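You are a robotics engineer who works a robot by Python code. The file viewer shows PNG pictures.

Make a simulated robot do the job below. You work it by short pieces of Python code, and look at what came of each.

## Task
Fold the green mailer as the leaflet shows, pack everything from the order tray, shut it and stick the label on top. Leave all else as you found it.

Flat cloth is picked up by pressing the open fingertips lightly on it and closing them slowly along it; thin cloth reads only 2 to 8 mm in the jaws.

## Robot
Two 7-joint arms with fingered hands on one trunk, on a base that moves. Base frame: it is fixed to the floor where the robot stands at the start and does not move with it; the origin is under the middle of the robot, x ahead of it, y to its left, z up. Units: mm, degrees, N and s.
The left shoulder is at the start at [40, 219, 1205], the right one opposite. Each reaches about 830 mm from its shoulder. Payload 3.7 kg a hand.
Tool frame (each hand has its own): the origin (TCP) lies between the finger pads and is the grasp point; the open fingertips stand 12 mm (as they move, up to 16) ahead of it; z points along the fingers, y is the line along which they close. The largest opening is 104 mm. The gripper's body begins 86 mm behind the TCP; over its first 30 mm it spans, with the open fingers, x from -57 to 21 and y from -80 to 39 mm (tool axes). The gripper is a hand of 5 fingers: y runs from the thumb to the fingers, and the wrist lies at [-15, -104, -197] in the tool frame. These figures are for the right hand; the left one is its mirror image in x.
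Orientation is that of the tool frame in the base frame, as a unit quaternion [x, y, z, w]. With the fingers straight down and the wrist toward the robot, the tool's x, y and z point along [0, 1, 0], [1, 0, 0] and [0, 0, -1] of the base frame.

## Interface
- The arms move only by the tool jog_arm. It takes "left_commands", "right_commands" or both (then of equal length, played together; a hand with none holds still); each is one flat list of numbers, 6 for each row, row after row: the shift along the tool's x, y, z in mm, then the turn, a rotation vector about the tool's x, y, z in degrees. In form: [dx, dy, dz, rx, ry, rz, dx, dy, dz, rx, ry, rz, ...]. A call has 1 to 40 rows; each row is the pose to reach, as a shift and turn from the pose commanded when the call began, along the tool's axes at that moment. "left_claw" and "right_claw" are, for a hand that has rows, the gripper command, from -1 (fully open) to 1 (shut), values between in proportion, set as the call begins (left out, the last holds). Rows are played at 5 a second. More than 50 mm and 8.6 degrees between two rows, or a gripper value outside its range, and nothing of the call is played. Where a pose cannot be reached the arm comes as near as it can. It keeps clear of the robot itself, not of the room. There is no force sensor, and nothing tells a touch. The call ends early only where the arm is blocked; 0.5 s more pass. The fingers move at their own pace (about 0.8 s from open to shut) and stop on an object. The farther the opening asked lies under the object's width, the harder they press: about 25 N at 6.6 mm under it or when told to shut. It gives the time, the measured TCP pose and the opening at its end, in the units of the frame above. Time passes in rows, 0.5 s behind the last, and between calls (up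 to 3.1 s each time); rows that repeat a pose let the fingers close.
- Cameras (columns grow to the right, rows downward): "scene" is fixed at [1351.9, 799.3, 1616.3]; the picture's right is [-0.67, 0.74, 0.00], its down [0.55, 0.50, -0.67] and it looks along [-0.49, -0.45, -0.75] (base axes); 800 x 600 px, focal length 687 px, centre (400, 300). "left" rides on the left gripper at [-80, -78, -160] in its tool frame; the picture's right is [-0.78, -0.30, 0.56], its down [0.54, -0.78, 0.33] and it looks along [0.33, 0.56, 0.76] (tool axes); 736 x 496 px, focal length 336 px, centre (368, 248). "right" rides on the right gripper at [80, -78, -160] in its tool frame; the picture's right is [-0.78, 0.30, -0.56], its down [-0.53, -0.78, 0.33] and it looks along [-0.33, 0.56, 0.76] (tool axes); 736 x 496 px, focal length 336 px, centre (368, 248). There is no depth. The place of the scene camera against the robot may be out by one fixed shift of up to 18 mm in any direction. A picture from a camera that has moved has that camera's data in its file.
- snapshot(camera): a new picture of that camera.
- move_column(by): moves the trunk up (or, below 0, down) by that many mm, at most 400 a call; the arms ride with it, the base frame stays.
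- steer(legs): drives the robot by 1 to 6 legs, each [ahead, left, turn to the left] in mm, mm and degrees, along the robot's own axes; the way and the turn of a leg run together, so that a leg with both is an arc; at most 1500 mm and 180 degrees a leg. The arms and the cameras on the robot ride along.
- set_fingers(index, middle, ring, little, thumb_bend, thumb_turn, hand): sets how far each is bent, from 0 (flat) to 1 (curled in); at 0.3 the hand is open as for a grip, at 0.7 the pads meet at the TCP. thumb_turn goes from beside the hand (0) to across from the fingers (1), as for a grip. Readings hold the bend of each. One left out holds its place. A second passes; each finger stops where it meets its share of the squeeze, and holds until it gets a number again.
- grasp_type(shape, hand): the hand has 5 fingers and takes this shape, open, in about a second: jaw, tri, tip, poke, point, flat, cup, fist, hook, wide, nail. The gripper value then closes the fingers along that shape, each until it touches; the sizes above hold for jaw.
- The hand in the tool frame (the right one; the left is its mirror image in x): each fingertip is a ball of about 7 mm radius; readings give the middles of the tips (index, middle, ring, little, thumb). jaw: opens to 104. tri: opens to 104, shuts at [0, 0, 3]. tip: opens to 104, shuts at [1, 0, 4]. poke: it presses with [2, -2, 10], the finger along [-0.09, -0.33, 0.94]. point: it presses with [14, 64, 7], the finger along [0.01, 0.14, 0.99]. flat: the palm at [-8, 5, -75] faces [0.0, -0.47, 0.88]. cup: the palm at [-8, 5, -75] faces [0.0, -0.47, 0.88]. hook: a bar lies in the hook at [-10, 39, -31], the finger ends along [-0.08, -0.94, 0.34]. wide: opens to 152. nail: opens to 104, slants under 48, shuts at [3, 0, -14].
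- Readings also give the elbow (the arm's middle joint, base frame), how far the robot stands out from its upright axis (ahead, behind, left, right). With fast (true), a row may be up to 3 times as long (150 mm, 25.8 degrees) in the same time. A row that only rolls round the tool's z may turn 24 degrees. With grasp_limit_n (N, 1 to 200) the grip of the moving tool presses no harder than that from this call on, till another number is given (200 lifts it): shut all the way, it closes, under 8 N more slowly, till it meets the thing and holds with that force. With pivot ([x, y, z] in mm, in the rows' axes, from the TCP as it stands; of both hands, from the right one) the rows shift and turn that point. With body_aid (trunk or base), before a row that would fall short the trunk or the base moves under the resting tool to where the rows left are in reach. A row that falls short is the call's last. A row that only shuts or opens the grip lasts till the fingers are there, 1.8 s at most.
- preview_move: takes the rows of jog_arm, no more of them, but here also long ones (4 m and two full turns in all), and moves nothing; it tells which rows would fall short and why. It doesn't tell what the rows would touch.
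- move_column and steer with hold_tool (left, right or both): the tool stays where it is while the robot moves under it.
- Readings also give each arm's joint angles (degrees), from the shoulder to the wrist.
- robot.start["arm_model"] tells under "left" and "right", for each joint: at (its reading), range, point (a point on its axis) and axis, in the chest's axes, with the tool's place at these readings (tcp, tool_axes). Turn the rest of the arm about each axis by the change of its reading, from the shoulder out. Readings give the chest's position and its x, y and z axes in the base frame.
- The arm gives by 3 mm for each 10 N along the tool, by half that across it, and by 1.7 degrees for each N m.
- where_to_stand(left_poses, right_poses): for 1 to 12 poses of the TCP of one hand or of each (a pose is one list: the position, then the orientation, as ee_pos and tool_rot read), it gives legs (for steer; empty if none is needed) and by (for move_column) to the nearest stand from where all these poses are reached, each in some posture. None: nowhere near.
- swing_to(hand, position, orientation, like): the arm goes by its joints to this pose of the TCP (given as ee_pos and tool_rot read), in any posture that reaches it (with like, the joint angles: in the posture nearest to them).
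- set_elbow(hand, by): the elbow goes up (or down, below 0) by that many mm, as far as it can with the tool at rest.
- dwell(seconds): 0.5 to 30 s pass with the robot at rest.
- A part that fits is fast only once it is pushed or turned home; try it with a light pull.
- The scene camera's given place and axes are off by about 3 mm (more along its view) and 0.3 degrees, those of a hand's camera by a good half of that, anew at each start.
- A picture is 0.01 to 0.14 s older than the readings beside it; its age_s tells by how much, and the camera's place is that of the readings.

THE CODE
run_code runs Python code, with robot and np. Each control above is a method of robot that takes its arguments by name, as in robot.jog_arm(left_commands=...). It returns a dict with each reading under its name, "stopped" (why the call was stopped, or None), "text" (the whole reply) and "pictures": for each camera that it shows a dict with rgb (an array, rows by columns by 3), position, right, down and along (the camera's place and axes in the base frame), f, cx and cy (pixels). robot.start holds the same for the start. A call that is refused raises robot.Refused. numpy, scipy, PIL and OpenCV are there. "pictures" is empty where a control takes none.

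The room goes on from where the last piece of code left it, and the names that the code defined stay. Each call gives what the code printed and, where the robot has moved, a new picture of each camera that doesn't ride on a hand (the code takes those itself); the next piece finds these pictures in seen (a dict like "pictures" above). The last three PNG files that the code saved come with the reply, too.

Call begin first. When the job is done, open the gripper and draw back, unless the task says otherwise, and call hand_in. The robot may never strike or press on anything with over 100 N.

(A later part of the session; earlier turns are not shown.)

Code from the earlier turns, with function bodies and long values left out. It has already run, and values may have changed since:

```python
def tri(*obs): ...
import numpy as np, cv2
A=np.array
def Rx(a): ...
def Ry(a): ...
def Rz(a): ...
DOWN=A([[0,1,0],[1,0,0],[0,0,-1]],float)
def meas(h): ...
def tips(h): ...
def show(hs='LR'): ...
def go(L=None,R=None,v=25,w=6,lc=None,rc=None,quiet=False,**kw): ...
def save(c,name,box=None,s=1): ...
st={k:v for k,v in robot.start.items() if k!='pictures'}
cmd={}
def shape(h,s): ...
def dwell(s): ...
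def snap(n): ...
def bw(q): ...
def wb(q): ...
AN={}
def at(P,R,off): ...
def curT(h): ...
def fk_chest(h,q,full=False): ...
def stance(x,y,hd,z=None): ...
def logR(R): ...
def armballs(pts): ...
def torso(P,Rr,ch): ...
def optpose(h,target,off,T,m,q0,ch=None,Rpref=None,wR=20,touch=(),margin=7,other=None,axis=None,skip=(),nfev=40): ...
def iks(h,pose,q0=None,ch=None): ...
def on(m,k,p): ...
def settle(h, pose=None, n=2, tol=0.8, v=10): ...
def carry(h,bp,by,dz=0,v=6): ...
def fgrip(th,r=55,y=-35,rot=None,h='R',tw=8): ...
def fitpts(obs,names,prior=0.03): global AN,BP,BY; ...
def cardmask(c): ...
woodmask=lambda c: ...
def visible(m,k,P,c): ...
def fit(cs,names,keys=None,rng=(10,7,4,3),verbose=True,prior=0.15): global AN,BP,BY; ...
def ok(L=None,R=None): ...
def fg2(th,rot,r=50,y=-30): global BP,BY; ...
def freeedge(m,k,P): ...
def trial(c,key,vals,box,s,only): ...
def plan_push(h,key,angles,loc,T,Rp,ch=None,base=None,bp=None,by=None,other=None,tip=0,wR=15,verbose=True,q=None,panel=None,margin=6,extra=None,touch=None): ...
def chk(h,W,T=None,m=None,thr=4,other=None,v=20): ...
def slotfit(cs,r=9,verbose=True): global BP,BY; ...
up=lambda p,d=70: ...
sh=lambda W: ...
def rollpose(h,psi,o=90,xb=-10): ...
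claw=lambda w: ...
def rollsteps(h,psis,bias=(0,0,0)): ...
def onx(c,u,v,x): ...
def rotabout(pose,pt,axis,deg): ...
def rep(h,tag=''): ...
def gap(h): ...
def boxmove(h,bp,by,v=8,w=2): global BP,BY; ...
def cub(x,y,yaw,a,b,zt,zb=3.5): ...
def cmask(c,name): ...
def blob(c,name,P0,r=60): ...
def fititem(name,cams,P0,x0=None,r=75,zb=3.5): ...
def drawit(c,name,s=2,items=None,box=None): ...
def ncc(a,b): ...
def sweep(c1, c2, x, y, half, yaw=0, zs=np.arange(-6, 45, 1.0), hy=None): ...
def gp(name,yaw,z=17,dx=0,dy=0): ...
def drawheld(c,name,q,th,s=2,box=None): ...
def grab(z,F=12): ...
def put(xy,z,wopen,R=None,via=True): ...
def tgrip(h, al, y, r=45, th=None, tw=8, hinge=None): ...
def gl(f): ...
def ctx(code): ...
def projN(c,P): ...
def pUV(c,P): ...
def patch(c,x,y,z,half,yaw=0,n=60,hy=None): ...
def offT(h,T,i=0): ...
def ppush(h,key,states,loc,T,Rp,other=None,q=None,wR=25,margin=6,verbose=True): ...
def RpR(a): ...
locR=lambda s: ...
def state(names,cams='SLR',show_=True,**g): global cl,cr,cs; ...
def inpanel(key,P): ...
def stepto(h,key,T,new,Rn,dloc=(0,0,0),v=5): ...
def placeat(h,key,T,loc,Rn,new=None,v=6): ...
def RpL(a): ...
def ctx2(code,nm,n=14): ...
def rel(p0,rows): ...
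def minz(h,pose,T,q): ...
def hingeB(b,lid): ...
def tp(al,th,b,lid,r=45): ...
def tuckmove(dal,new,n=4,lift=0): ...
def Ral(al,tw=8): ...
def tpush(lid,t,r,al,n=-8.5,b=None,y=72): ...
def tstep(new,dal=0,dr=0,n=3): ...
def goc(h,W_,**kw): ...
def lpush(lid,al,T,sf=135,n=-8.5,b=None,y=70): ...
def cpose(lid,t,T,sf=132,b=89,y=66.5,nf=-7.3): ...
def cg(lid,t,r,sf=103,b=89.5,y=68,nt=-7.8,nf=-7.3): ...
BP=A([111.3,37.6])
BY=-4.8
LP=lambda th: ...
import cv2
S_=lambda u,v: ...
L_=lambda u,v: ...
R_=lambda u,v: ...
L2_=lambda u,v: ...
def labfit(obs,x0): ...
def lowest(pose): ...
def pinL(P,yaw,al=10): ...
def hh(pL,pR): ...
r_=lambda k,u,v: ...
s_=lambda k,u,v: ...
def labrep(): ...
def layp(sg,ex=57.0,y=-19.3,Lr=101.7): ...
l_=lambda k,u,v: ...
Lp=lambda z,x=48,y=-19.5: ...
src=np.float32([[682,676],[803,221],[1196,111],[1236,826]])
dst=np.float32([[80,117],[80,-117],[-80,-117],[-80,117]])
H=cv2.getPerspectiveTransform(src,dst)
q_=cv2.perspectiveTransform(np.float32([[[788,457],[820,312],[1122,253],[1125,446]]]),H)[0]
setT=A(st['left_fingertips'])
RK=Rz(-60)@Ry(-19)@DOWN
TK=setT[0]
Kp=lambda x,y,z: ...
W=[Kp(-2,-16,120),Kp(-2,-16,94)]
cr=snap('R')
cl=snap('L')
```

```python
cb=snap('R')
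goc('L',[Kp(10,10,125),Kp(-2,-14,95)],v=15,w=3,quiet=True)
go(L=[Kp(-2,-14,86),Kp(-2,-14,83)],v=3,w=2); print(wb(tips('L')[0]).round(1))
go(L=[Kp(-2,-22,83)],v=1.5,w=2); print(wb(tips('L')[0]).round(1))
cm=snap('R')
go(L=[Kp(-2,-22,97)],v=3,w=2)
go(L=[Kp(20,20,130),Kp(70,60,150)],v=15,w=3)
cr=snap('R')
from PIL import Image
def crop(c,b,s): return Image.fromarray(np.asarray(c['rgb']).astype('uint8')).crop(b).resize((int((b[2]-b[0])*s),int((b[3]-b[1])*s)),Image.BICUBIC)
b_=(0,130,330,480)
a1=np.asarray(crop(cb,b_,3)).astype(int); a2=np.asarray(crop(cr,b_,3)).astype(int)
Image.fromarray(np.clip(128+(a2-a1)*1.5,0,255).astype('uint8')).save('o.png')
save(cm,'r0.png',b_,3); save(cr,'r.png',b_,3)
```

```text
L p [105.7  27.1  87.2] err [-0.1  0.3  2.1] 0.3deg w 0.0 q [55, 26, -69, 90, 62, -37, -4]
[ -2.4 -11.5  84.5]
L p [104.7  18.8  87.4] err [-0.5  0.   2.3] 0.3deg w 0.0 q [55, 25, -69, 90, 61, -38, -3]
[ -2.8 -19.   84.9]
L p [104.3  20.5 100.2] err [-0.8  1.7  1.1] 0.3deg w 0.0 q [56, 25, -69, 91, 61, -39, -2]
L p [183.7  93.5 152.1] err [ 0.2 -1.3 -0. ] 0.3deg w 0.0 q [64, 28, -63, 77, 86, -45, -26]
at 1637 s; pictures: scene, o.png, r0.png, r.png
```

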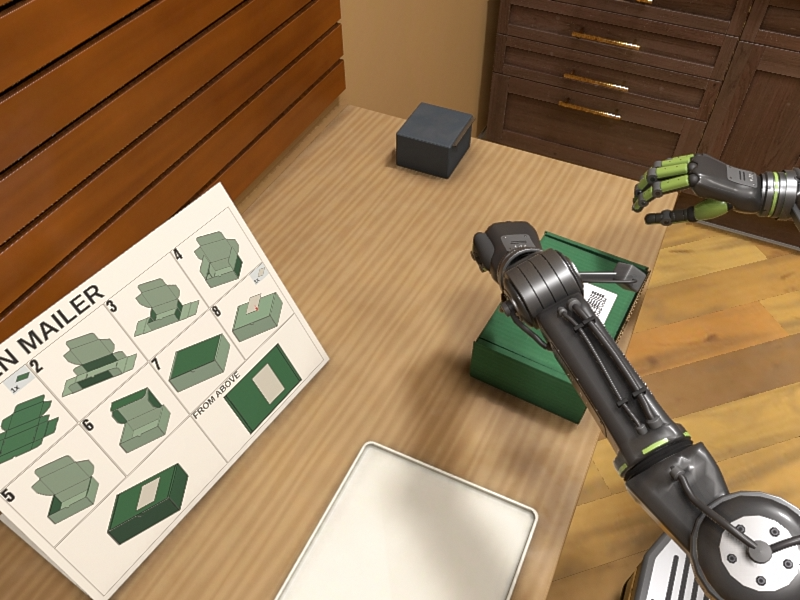

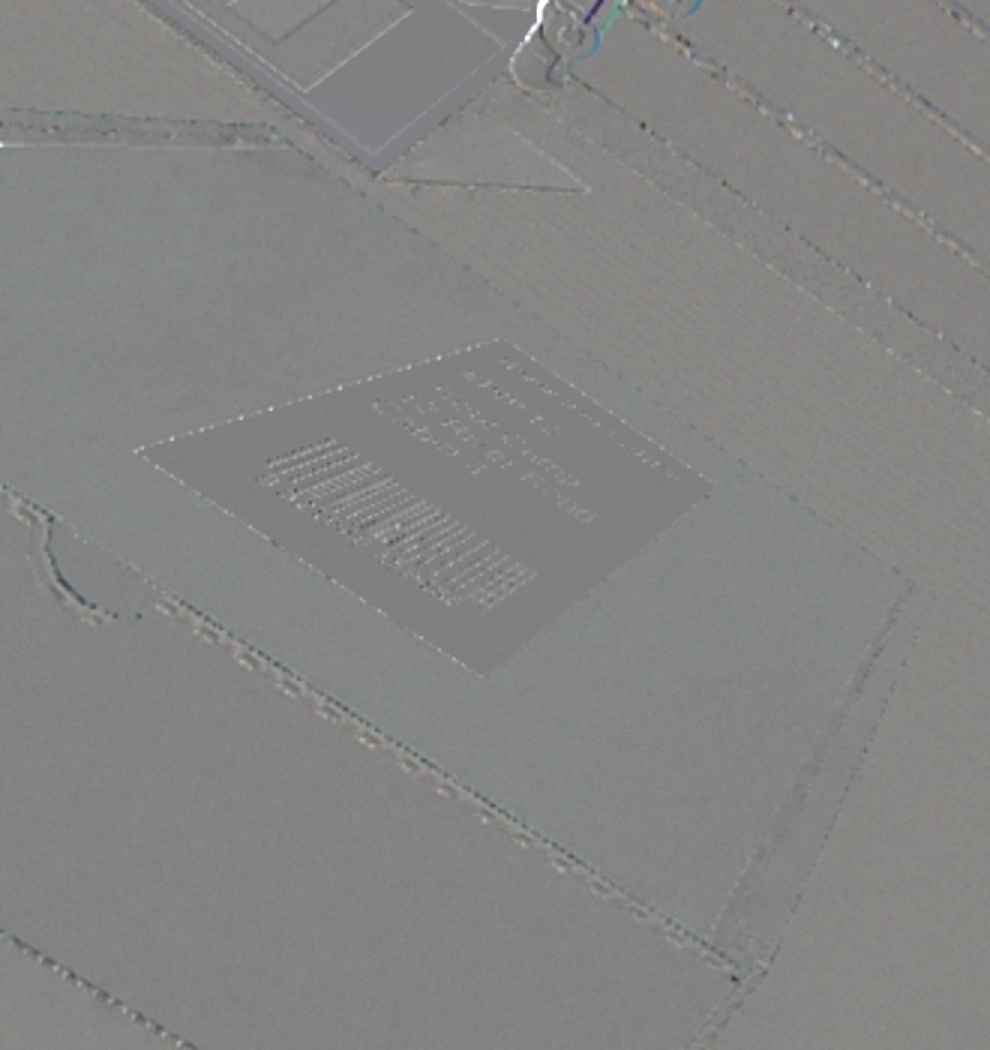

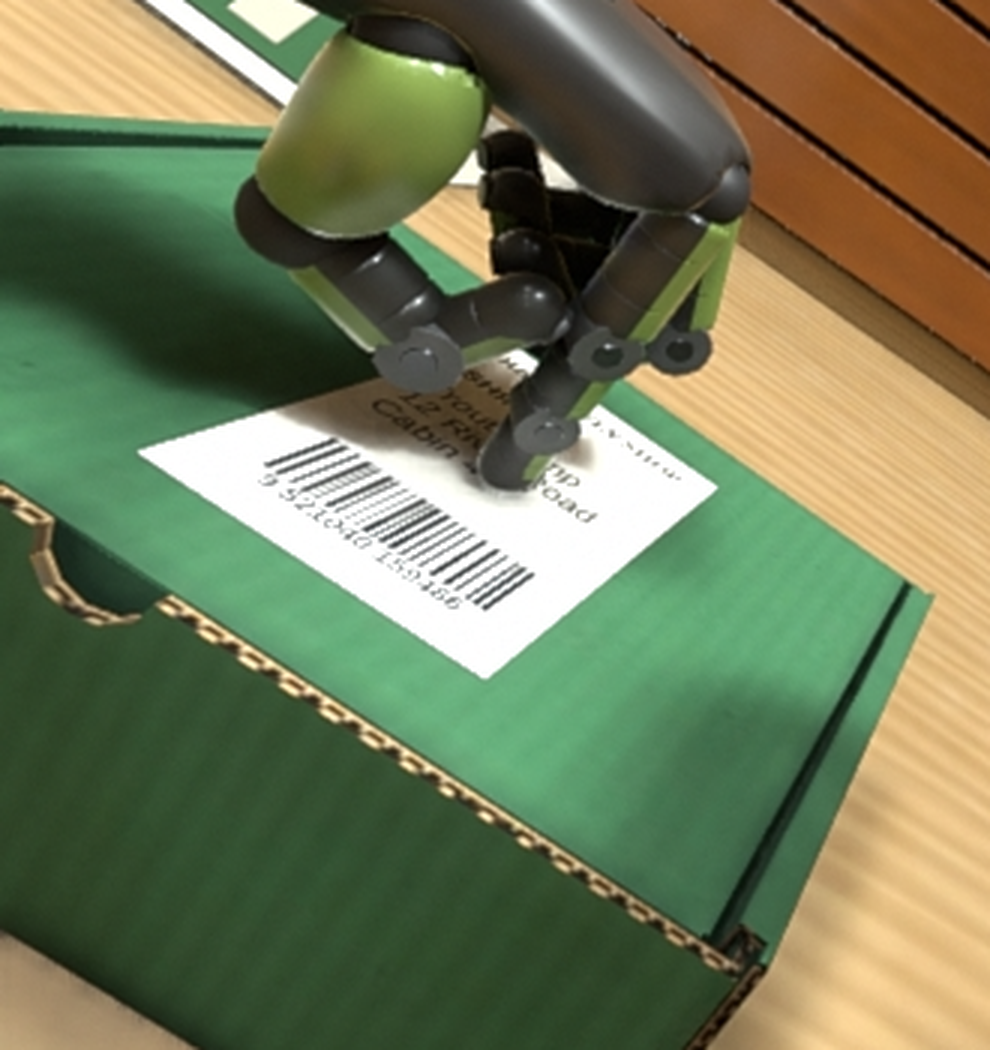

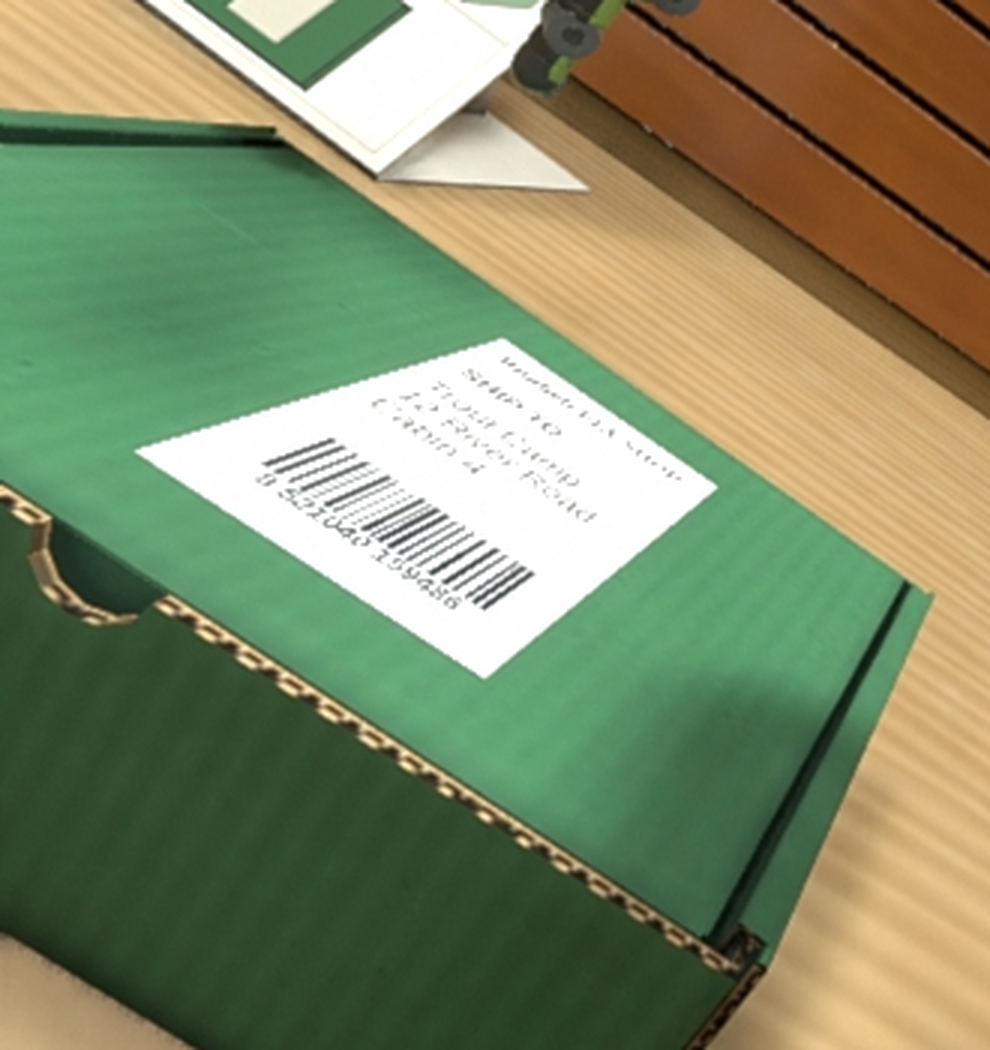

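```python
W=[(A([150,200,230.]),Rz(-45)@Ry(-15)@DOWN)]
chk('L',W,thr=20); goc('L',W,v=20,w=5)
shape('L','jaw')
shape('R','jaw'); go(R=[cmd['R']],rc=claw(16),grasp_limit_n=200,quiet=True); dwell(0.5)
TR_=curT('R'); print(TR_.tolist())
RQ=Ry(-45)@DOWN
Qp=lambda P: at(P,RQ,(TR_[0]+TR_[1])/2)
P0=bw([-104,0,44]); print(P0)
W=[Qp(A([-15,P0[1]-30,130])),Qp(P0+A([-8,0,20])),Qp(P0)]
chk('R',W,thr=10)
print(ok(R=W+[Qp(P0+A([62,0,0]))])[:100])
print(iks('R',W[-1]))
```

```text
every row is in reach left fingertips at the last pose, as now bent (base frame): [[873.0, 540.0, 1029.0], [890.0, 549.0, 1075.0], [907.0, 547.0, 1083.0], [920.0, 544.0, 1088.0], [876.0, 555.0, 1070.0
L p [150.9 200.5 229.1] err [ 0.9  0.5 -0.9] 0.3deg w 0.0 q [70, 46, -62, 97, 77, -53, 1]
[[6.3, 14.5, 4.1], [-11.4, 15.2, 4.1], [-28.5, 15.8, 0.4], [-43.0, 18.0, -11.8], [0.8, -17.2, 2.8]]
[ 4.73722595 43.88085293 44.        ]
every row is in reach right fingertips at the last pose, as now bent (base frame): [[691.0, 636.0, 846.0], [674.0, 631.0, 846.0], [658.0, 628.0, 849.0], [641.0, 630.0, 859.0], [678.0, 656.0, 824.0]]
every row is in reach right fingertips at the last pose, as now bent (base frame): [[709.0, 576.0, 8
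(array([ 30.78285326,  23.73813779, -92.67108101, 110.9062493 , -52.29886053, -90.34276842,  93.63091903]), 0.3)
at 1643 s; pictures: scene
```

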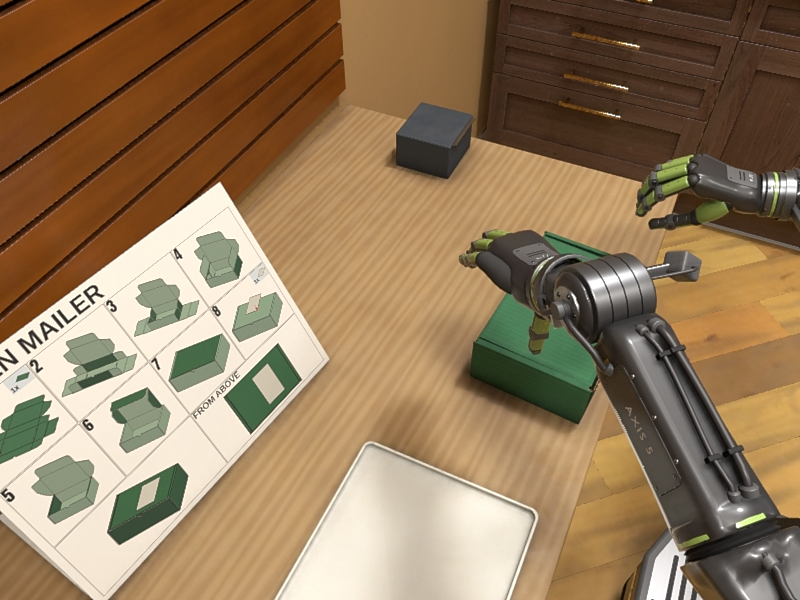

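```python
P0=A([4,34,46.])
W=[Qp(A([-15,10,130])),Qp(P0+A([-8,0,20])),Qp(P0)]
chk('R',W,thr=8)
if goc('R',W,v=15,w=4):
    go(R=[Qp(P0+A([38,0,0]))],v=3,w=2)
AN['lid']=92.3
BP=BP+A([24,0]); state(['x','y','yaw']); print(BP,BY)
```

```text
every row is in reach right fingertips at the last pose, as now bent (base frame): [[681.0, 633.0, 848.0], [665.0, 629.0, 848.0], [648.0, 626.0, 851.0], [632.0, 628.0, 861.0], [669.0, 653.0, 826.0]]
R p [-9.1 36.5 37.7] err [ 0.3 -0.1 -0.7] 0.2deg w 15.1 q [36, 26, -99, 113, -49, -94, 98]
R p [27.7 37.1 38.7] err [-0.9  0.6  0.3] 0.2deg w 16.1 q [38, 25, -96, 109, -46, -89, 98]
fit x=139.9 y=35.4 yaw=-2.8 n 333 med 0.63
[139.90622972  35.4450608 ] -2.7526869668749074
at 1650 s; pictures: scene, l.png, r.png, c.png
```

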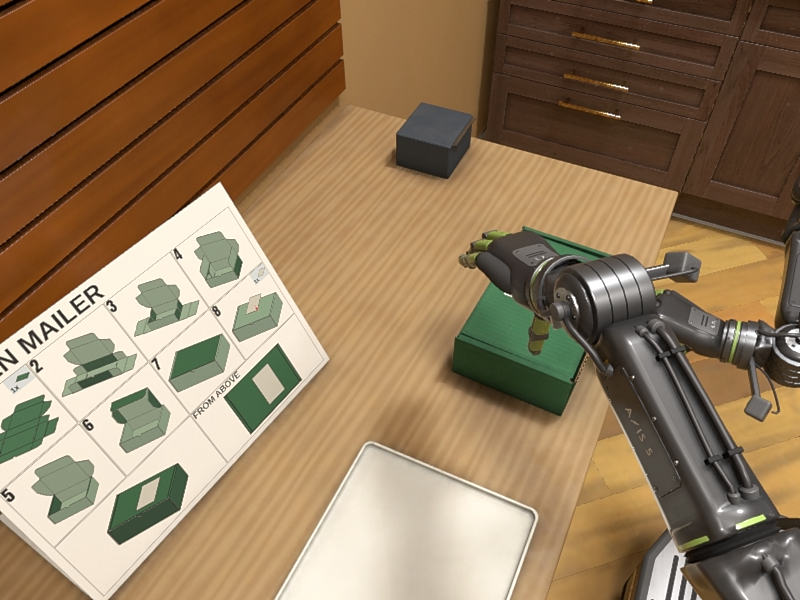

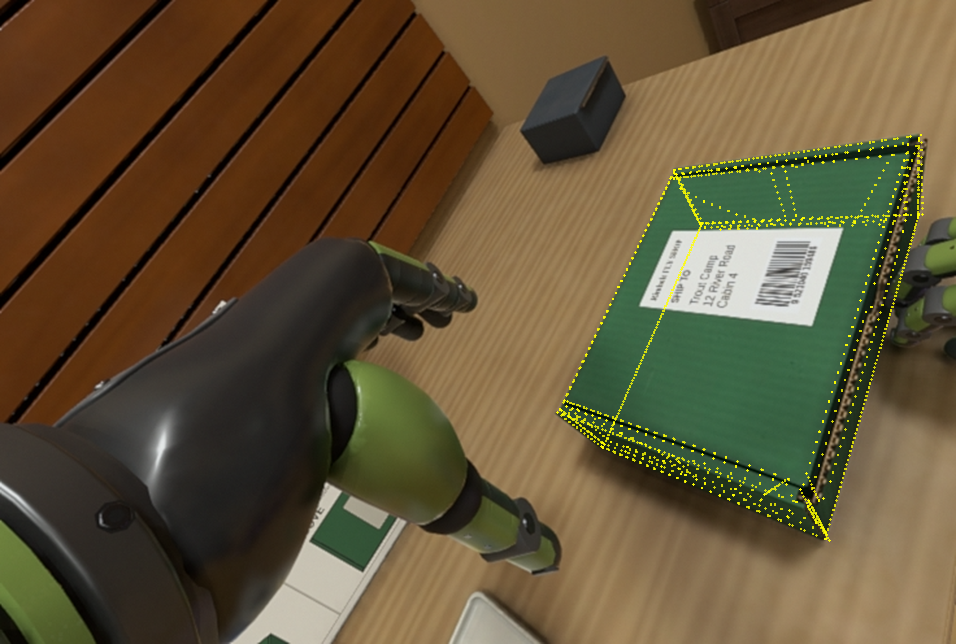

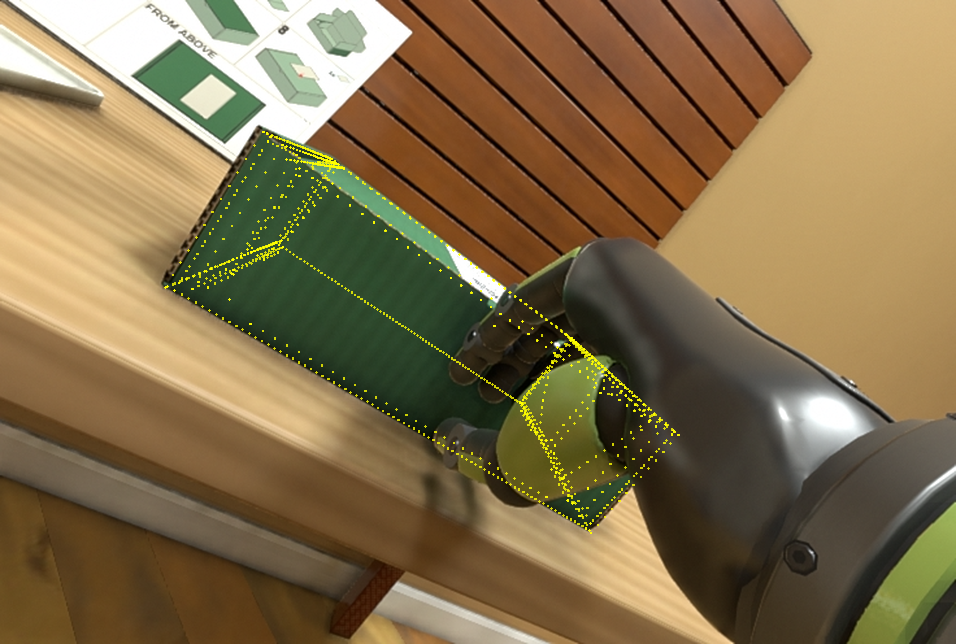

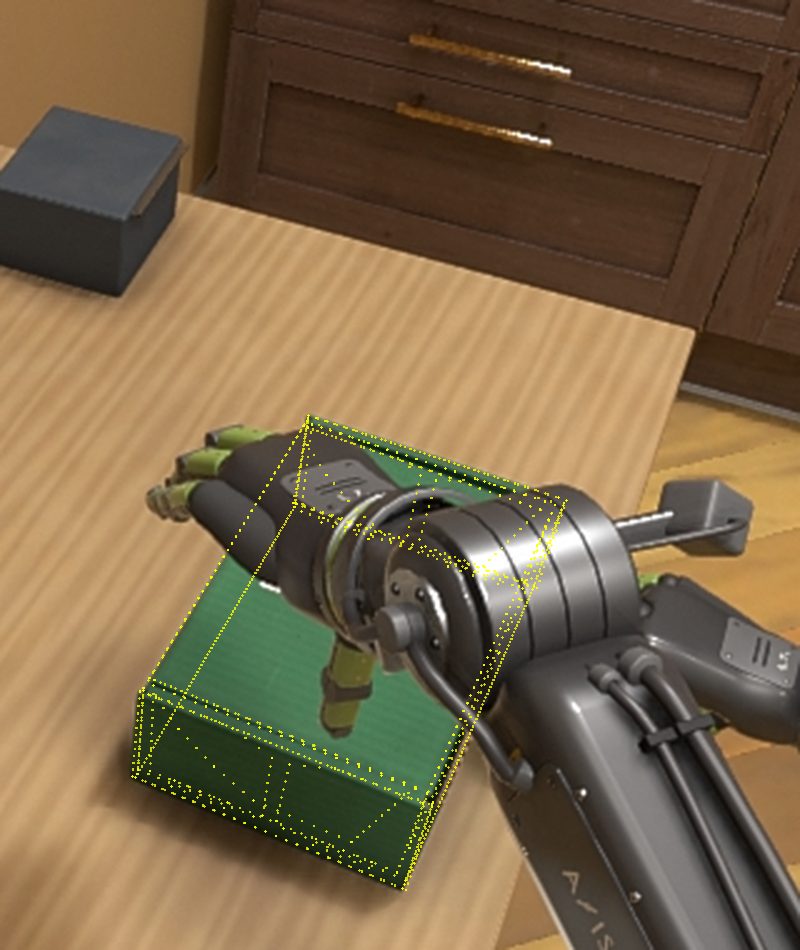

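```python
p=cmd['R']
W=[(p[0]+A([-25,0,10]),p[1]),(p[0]+A([-30,-20,90]),p[1]),(A([40,-90,200.]),Rz(10)@Ry(-30)@DOWN)]
chk('R',W,thr=6)
goc('R',W,v=15,w=4)
go(L=[cmd['L']],R=[cmd['R']],lc=-1,rc=-1); dwell(30)
cr=snap('R'); cl=snap('L'); cs=snap('S')
save(cl,'l.png',None,1.8); save(cr,'r.png',None,1.6); show()
```

```text
every row is in reach right fingertips at the last pose, as now bent (base frame): [[577.0, 550.0, 1005.0], [562.0, 542.0, 1005.0], [546.0, 535.0, 1009.0], [531.0, 532.0, 1021.0], [559.0, 571.0, 991.0
R p [ 39.4 -88.5 200.5] err [-0.6  1.5  0.5] 0.1deg w 16.0 q [60, 62, -77, 140, 6, -70, 79]
L p [149.4 198.7 229.9] err [-0.6 -1.3 -0.1] 0.3deg w 103.2 q [70, 46, -62, 97, 77, -53, 1]
R p [ 39.1 -88.9 200.2] err [-0.9  1.1  0.2] 0.1deg w 103.5 q [60, 62, -77, 140, 6, -70, 79]
L p [149.5 198.8 229.9] err [-0.5 -1.2 -0.1] 0.3deg w 103.2 q [70, 46, -62, 97, 77, -53, 1]
R p [ 39.1 -88.9 200.2] err [-0.9  1.1  0.2] 0.1deg w 103.5 q [60, 62, -77, 140, 6, -70, 79]
at 1685 s; pictures: scene, l.png, r.png
```

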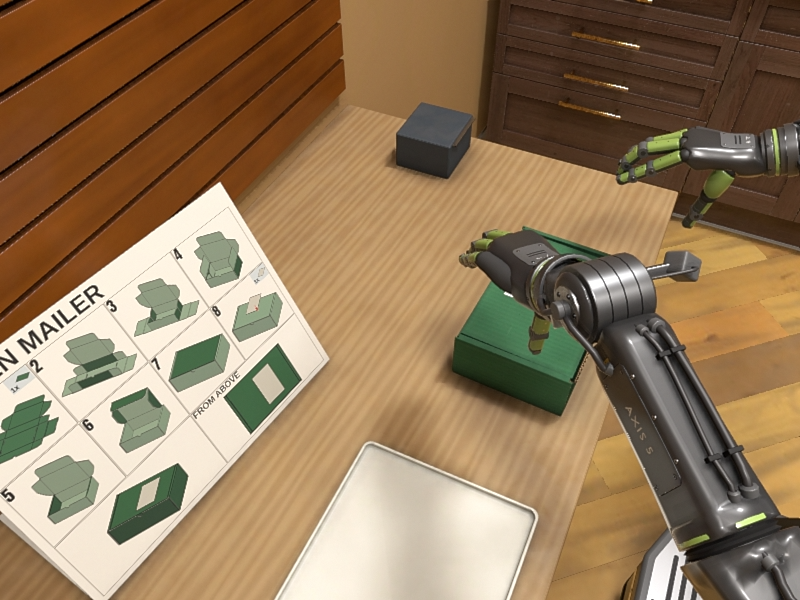

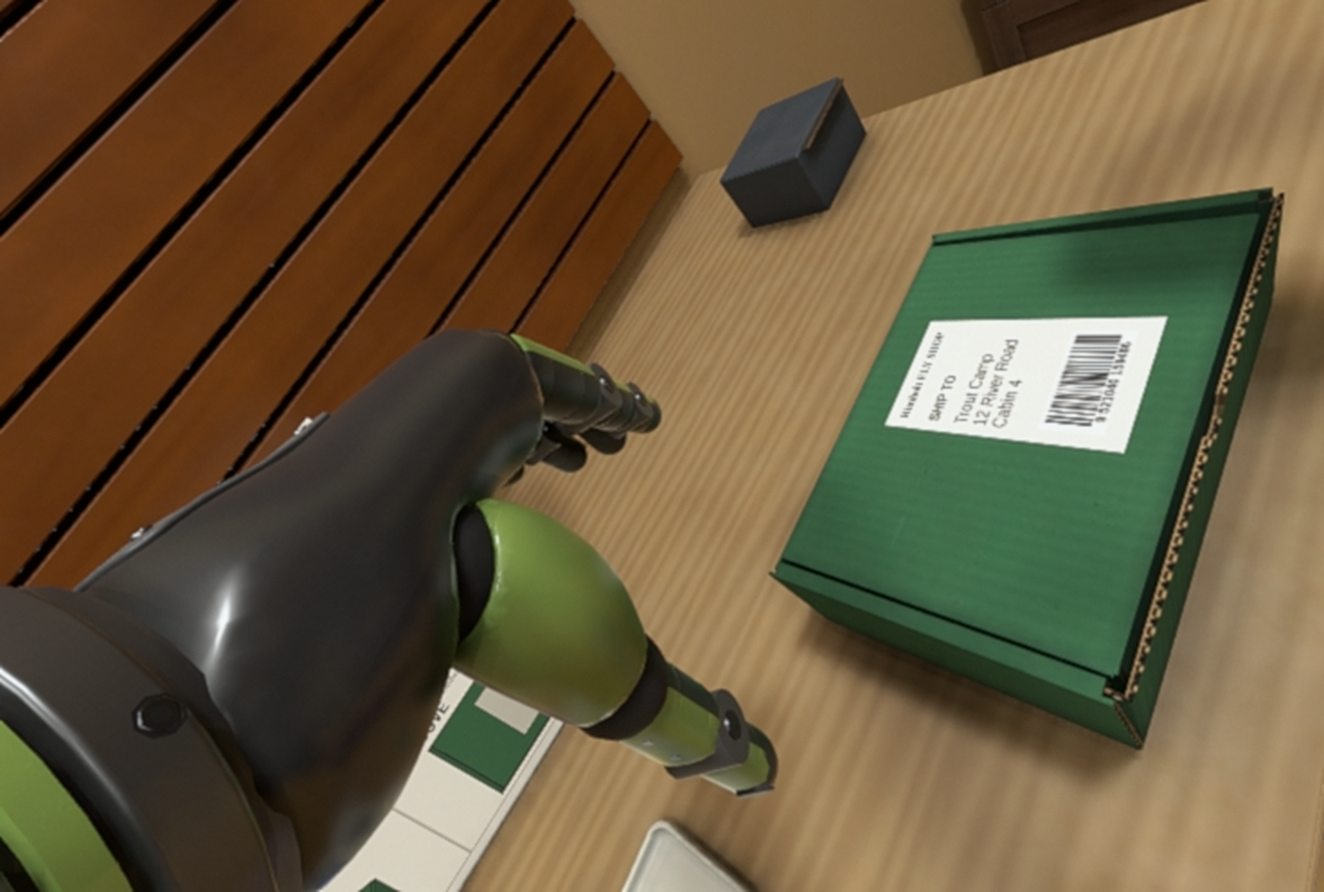

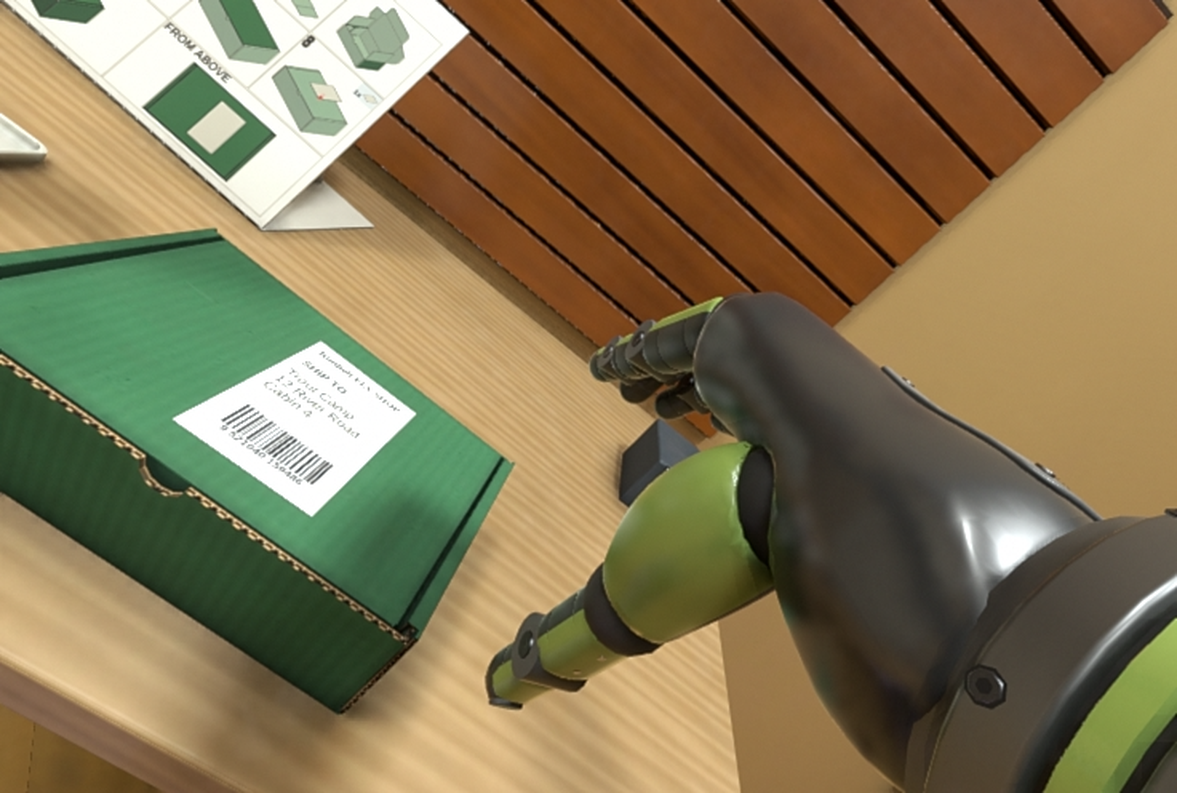

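```python
W=[(A([40,300,260.]),Rz(-20)@Ry(-15)@DOWN)]
chk('L',W,thr=20); goc('L',W,v=20,w=5)
cs=snap('S'); cl=snap('L')
a=np.asarray(robot.start['pictures']['scene']['rgb']).astype('uint8'); b=np.asarray(cs['rgb']).astype('uint8')
Image.fromarray(np.hstack([a,b])).save('o.png')
save(cs,'c.png',(420,190,660,440),4)
src=np.float32([[783,560],[936,245],[1258,213],[1121,679]]); dst=np.float32([[80,117],[80,-117],[-80,-117],[-80,117]])
H=cv2.getPerspectiveTransform(src,dst)
q_=cv2.perspectiveTransform(np.float32([[[885,426],[930,321],[1167,316],[1125,452]]]),H)[0]; print(q_.round(1),q_.mean(0))
```

```text
every row is in reach left fingertips at the last pose, as now bent (base frame): [[929.0, 619.0, 1073.0], [946.0, 616.0, 1073.0], [963.0, 615.0, 1077.0], [979.0, 623.0, 1094.0], [941.0, 731.0, 1044.0
L p [ 40.  300.9 259.3] err [ 0.   0.9 -0.7] 0.1deg w 103.2 q [65, 73, -56, 130, 60, -60, 40]
[[ 56.9  24.1]
 [ 59.3 -52.5]
 [-57.8 -54.6]
 [-58.8  21.5]] [ -0.1238327 -15.343252 ]
at 1687 s; pictures: scene, o.png, c.png
```

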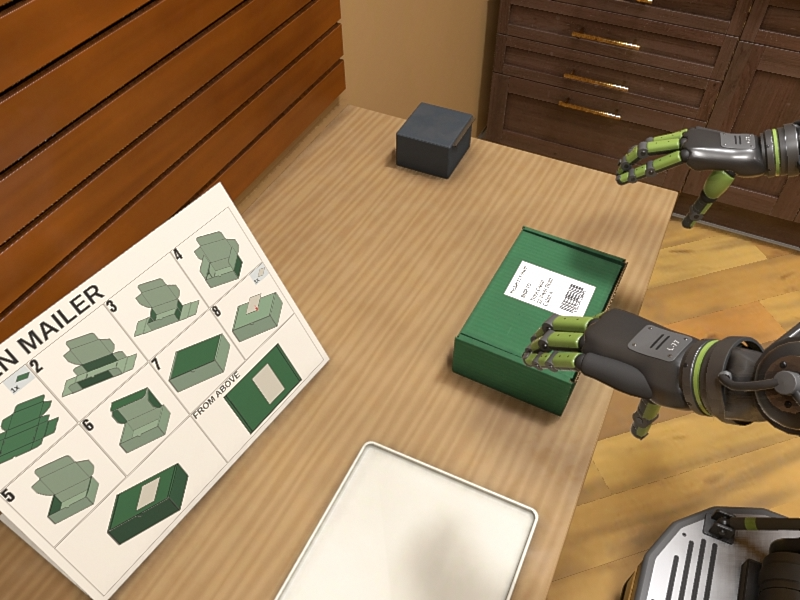

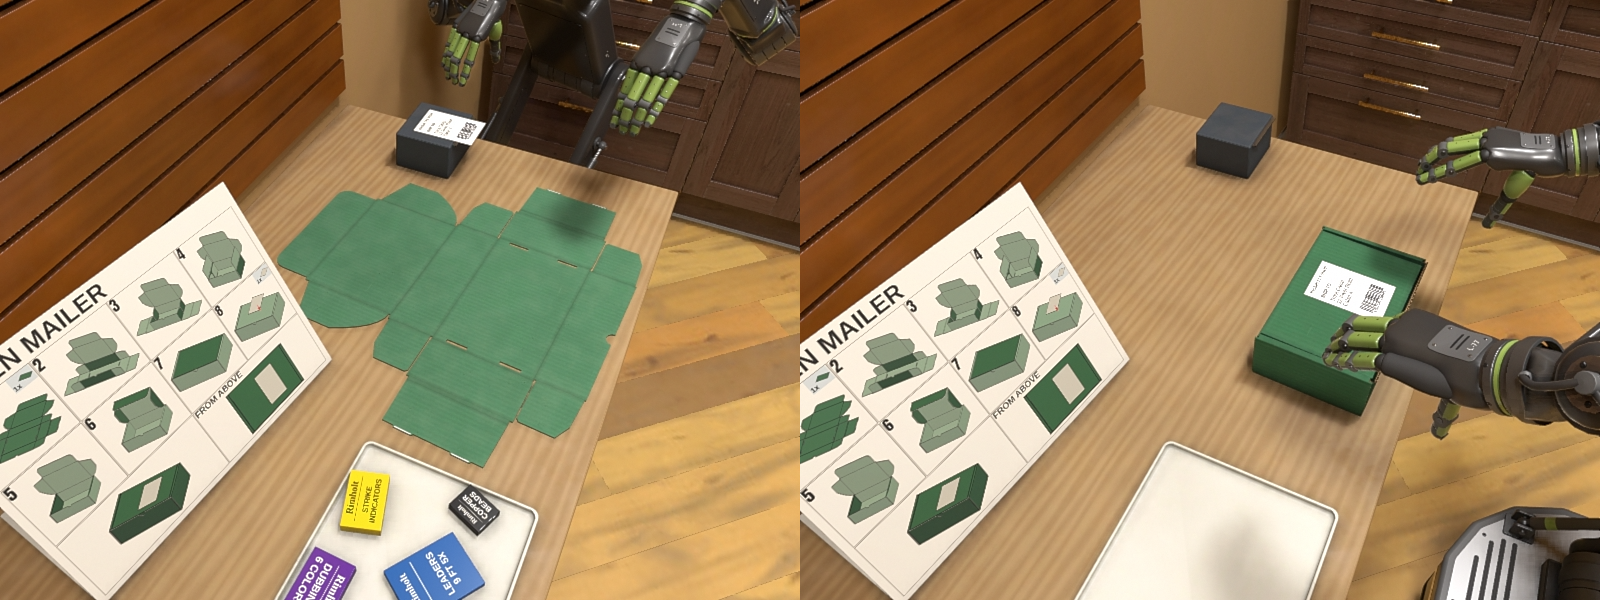

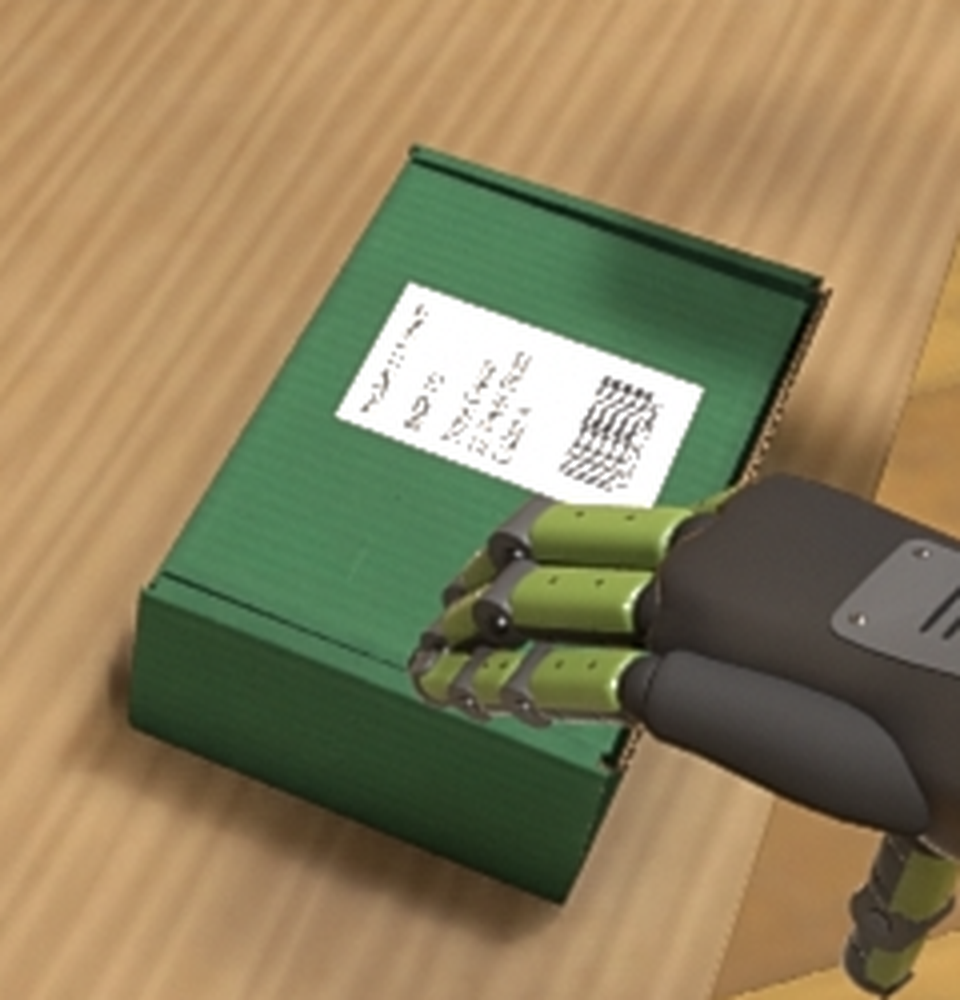

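Request:
hand_in()

```text
Handed in.
```

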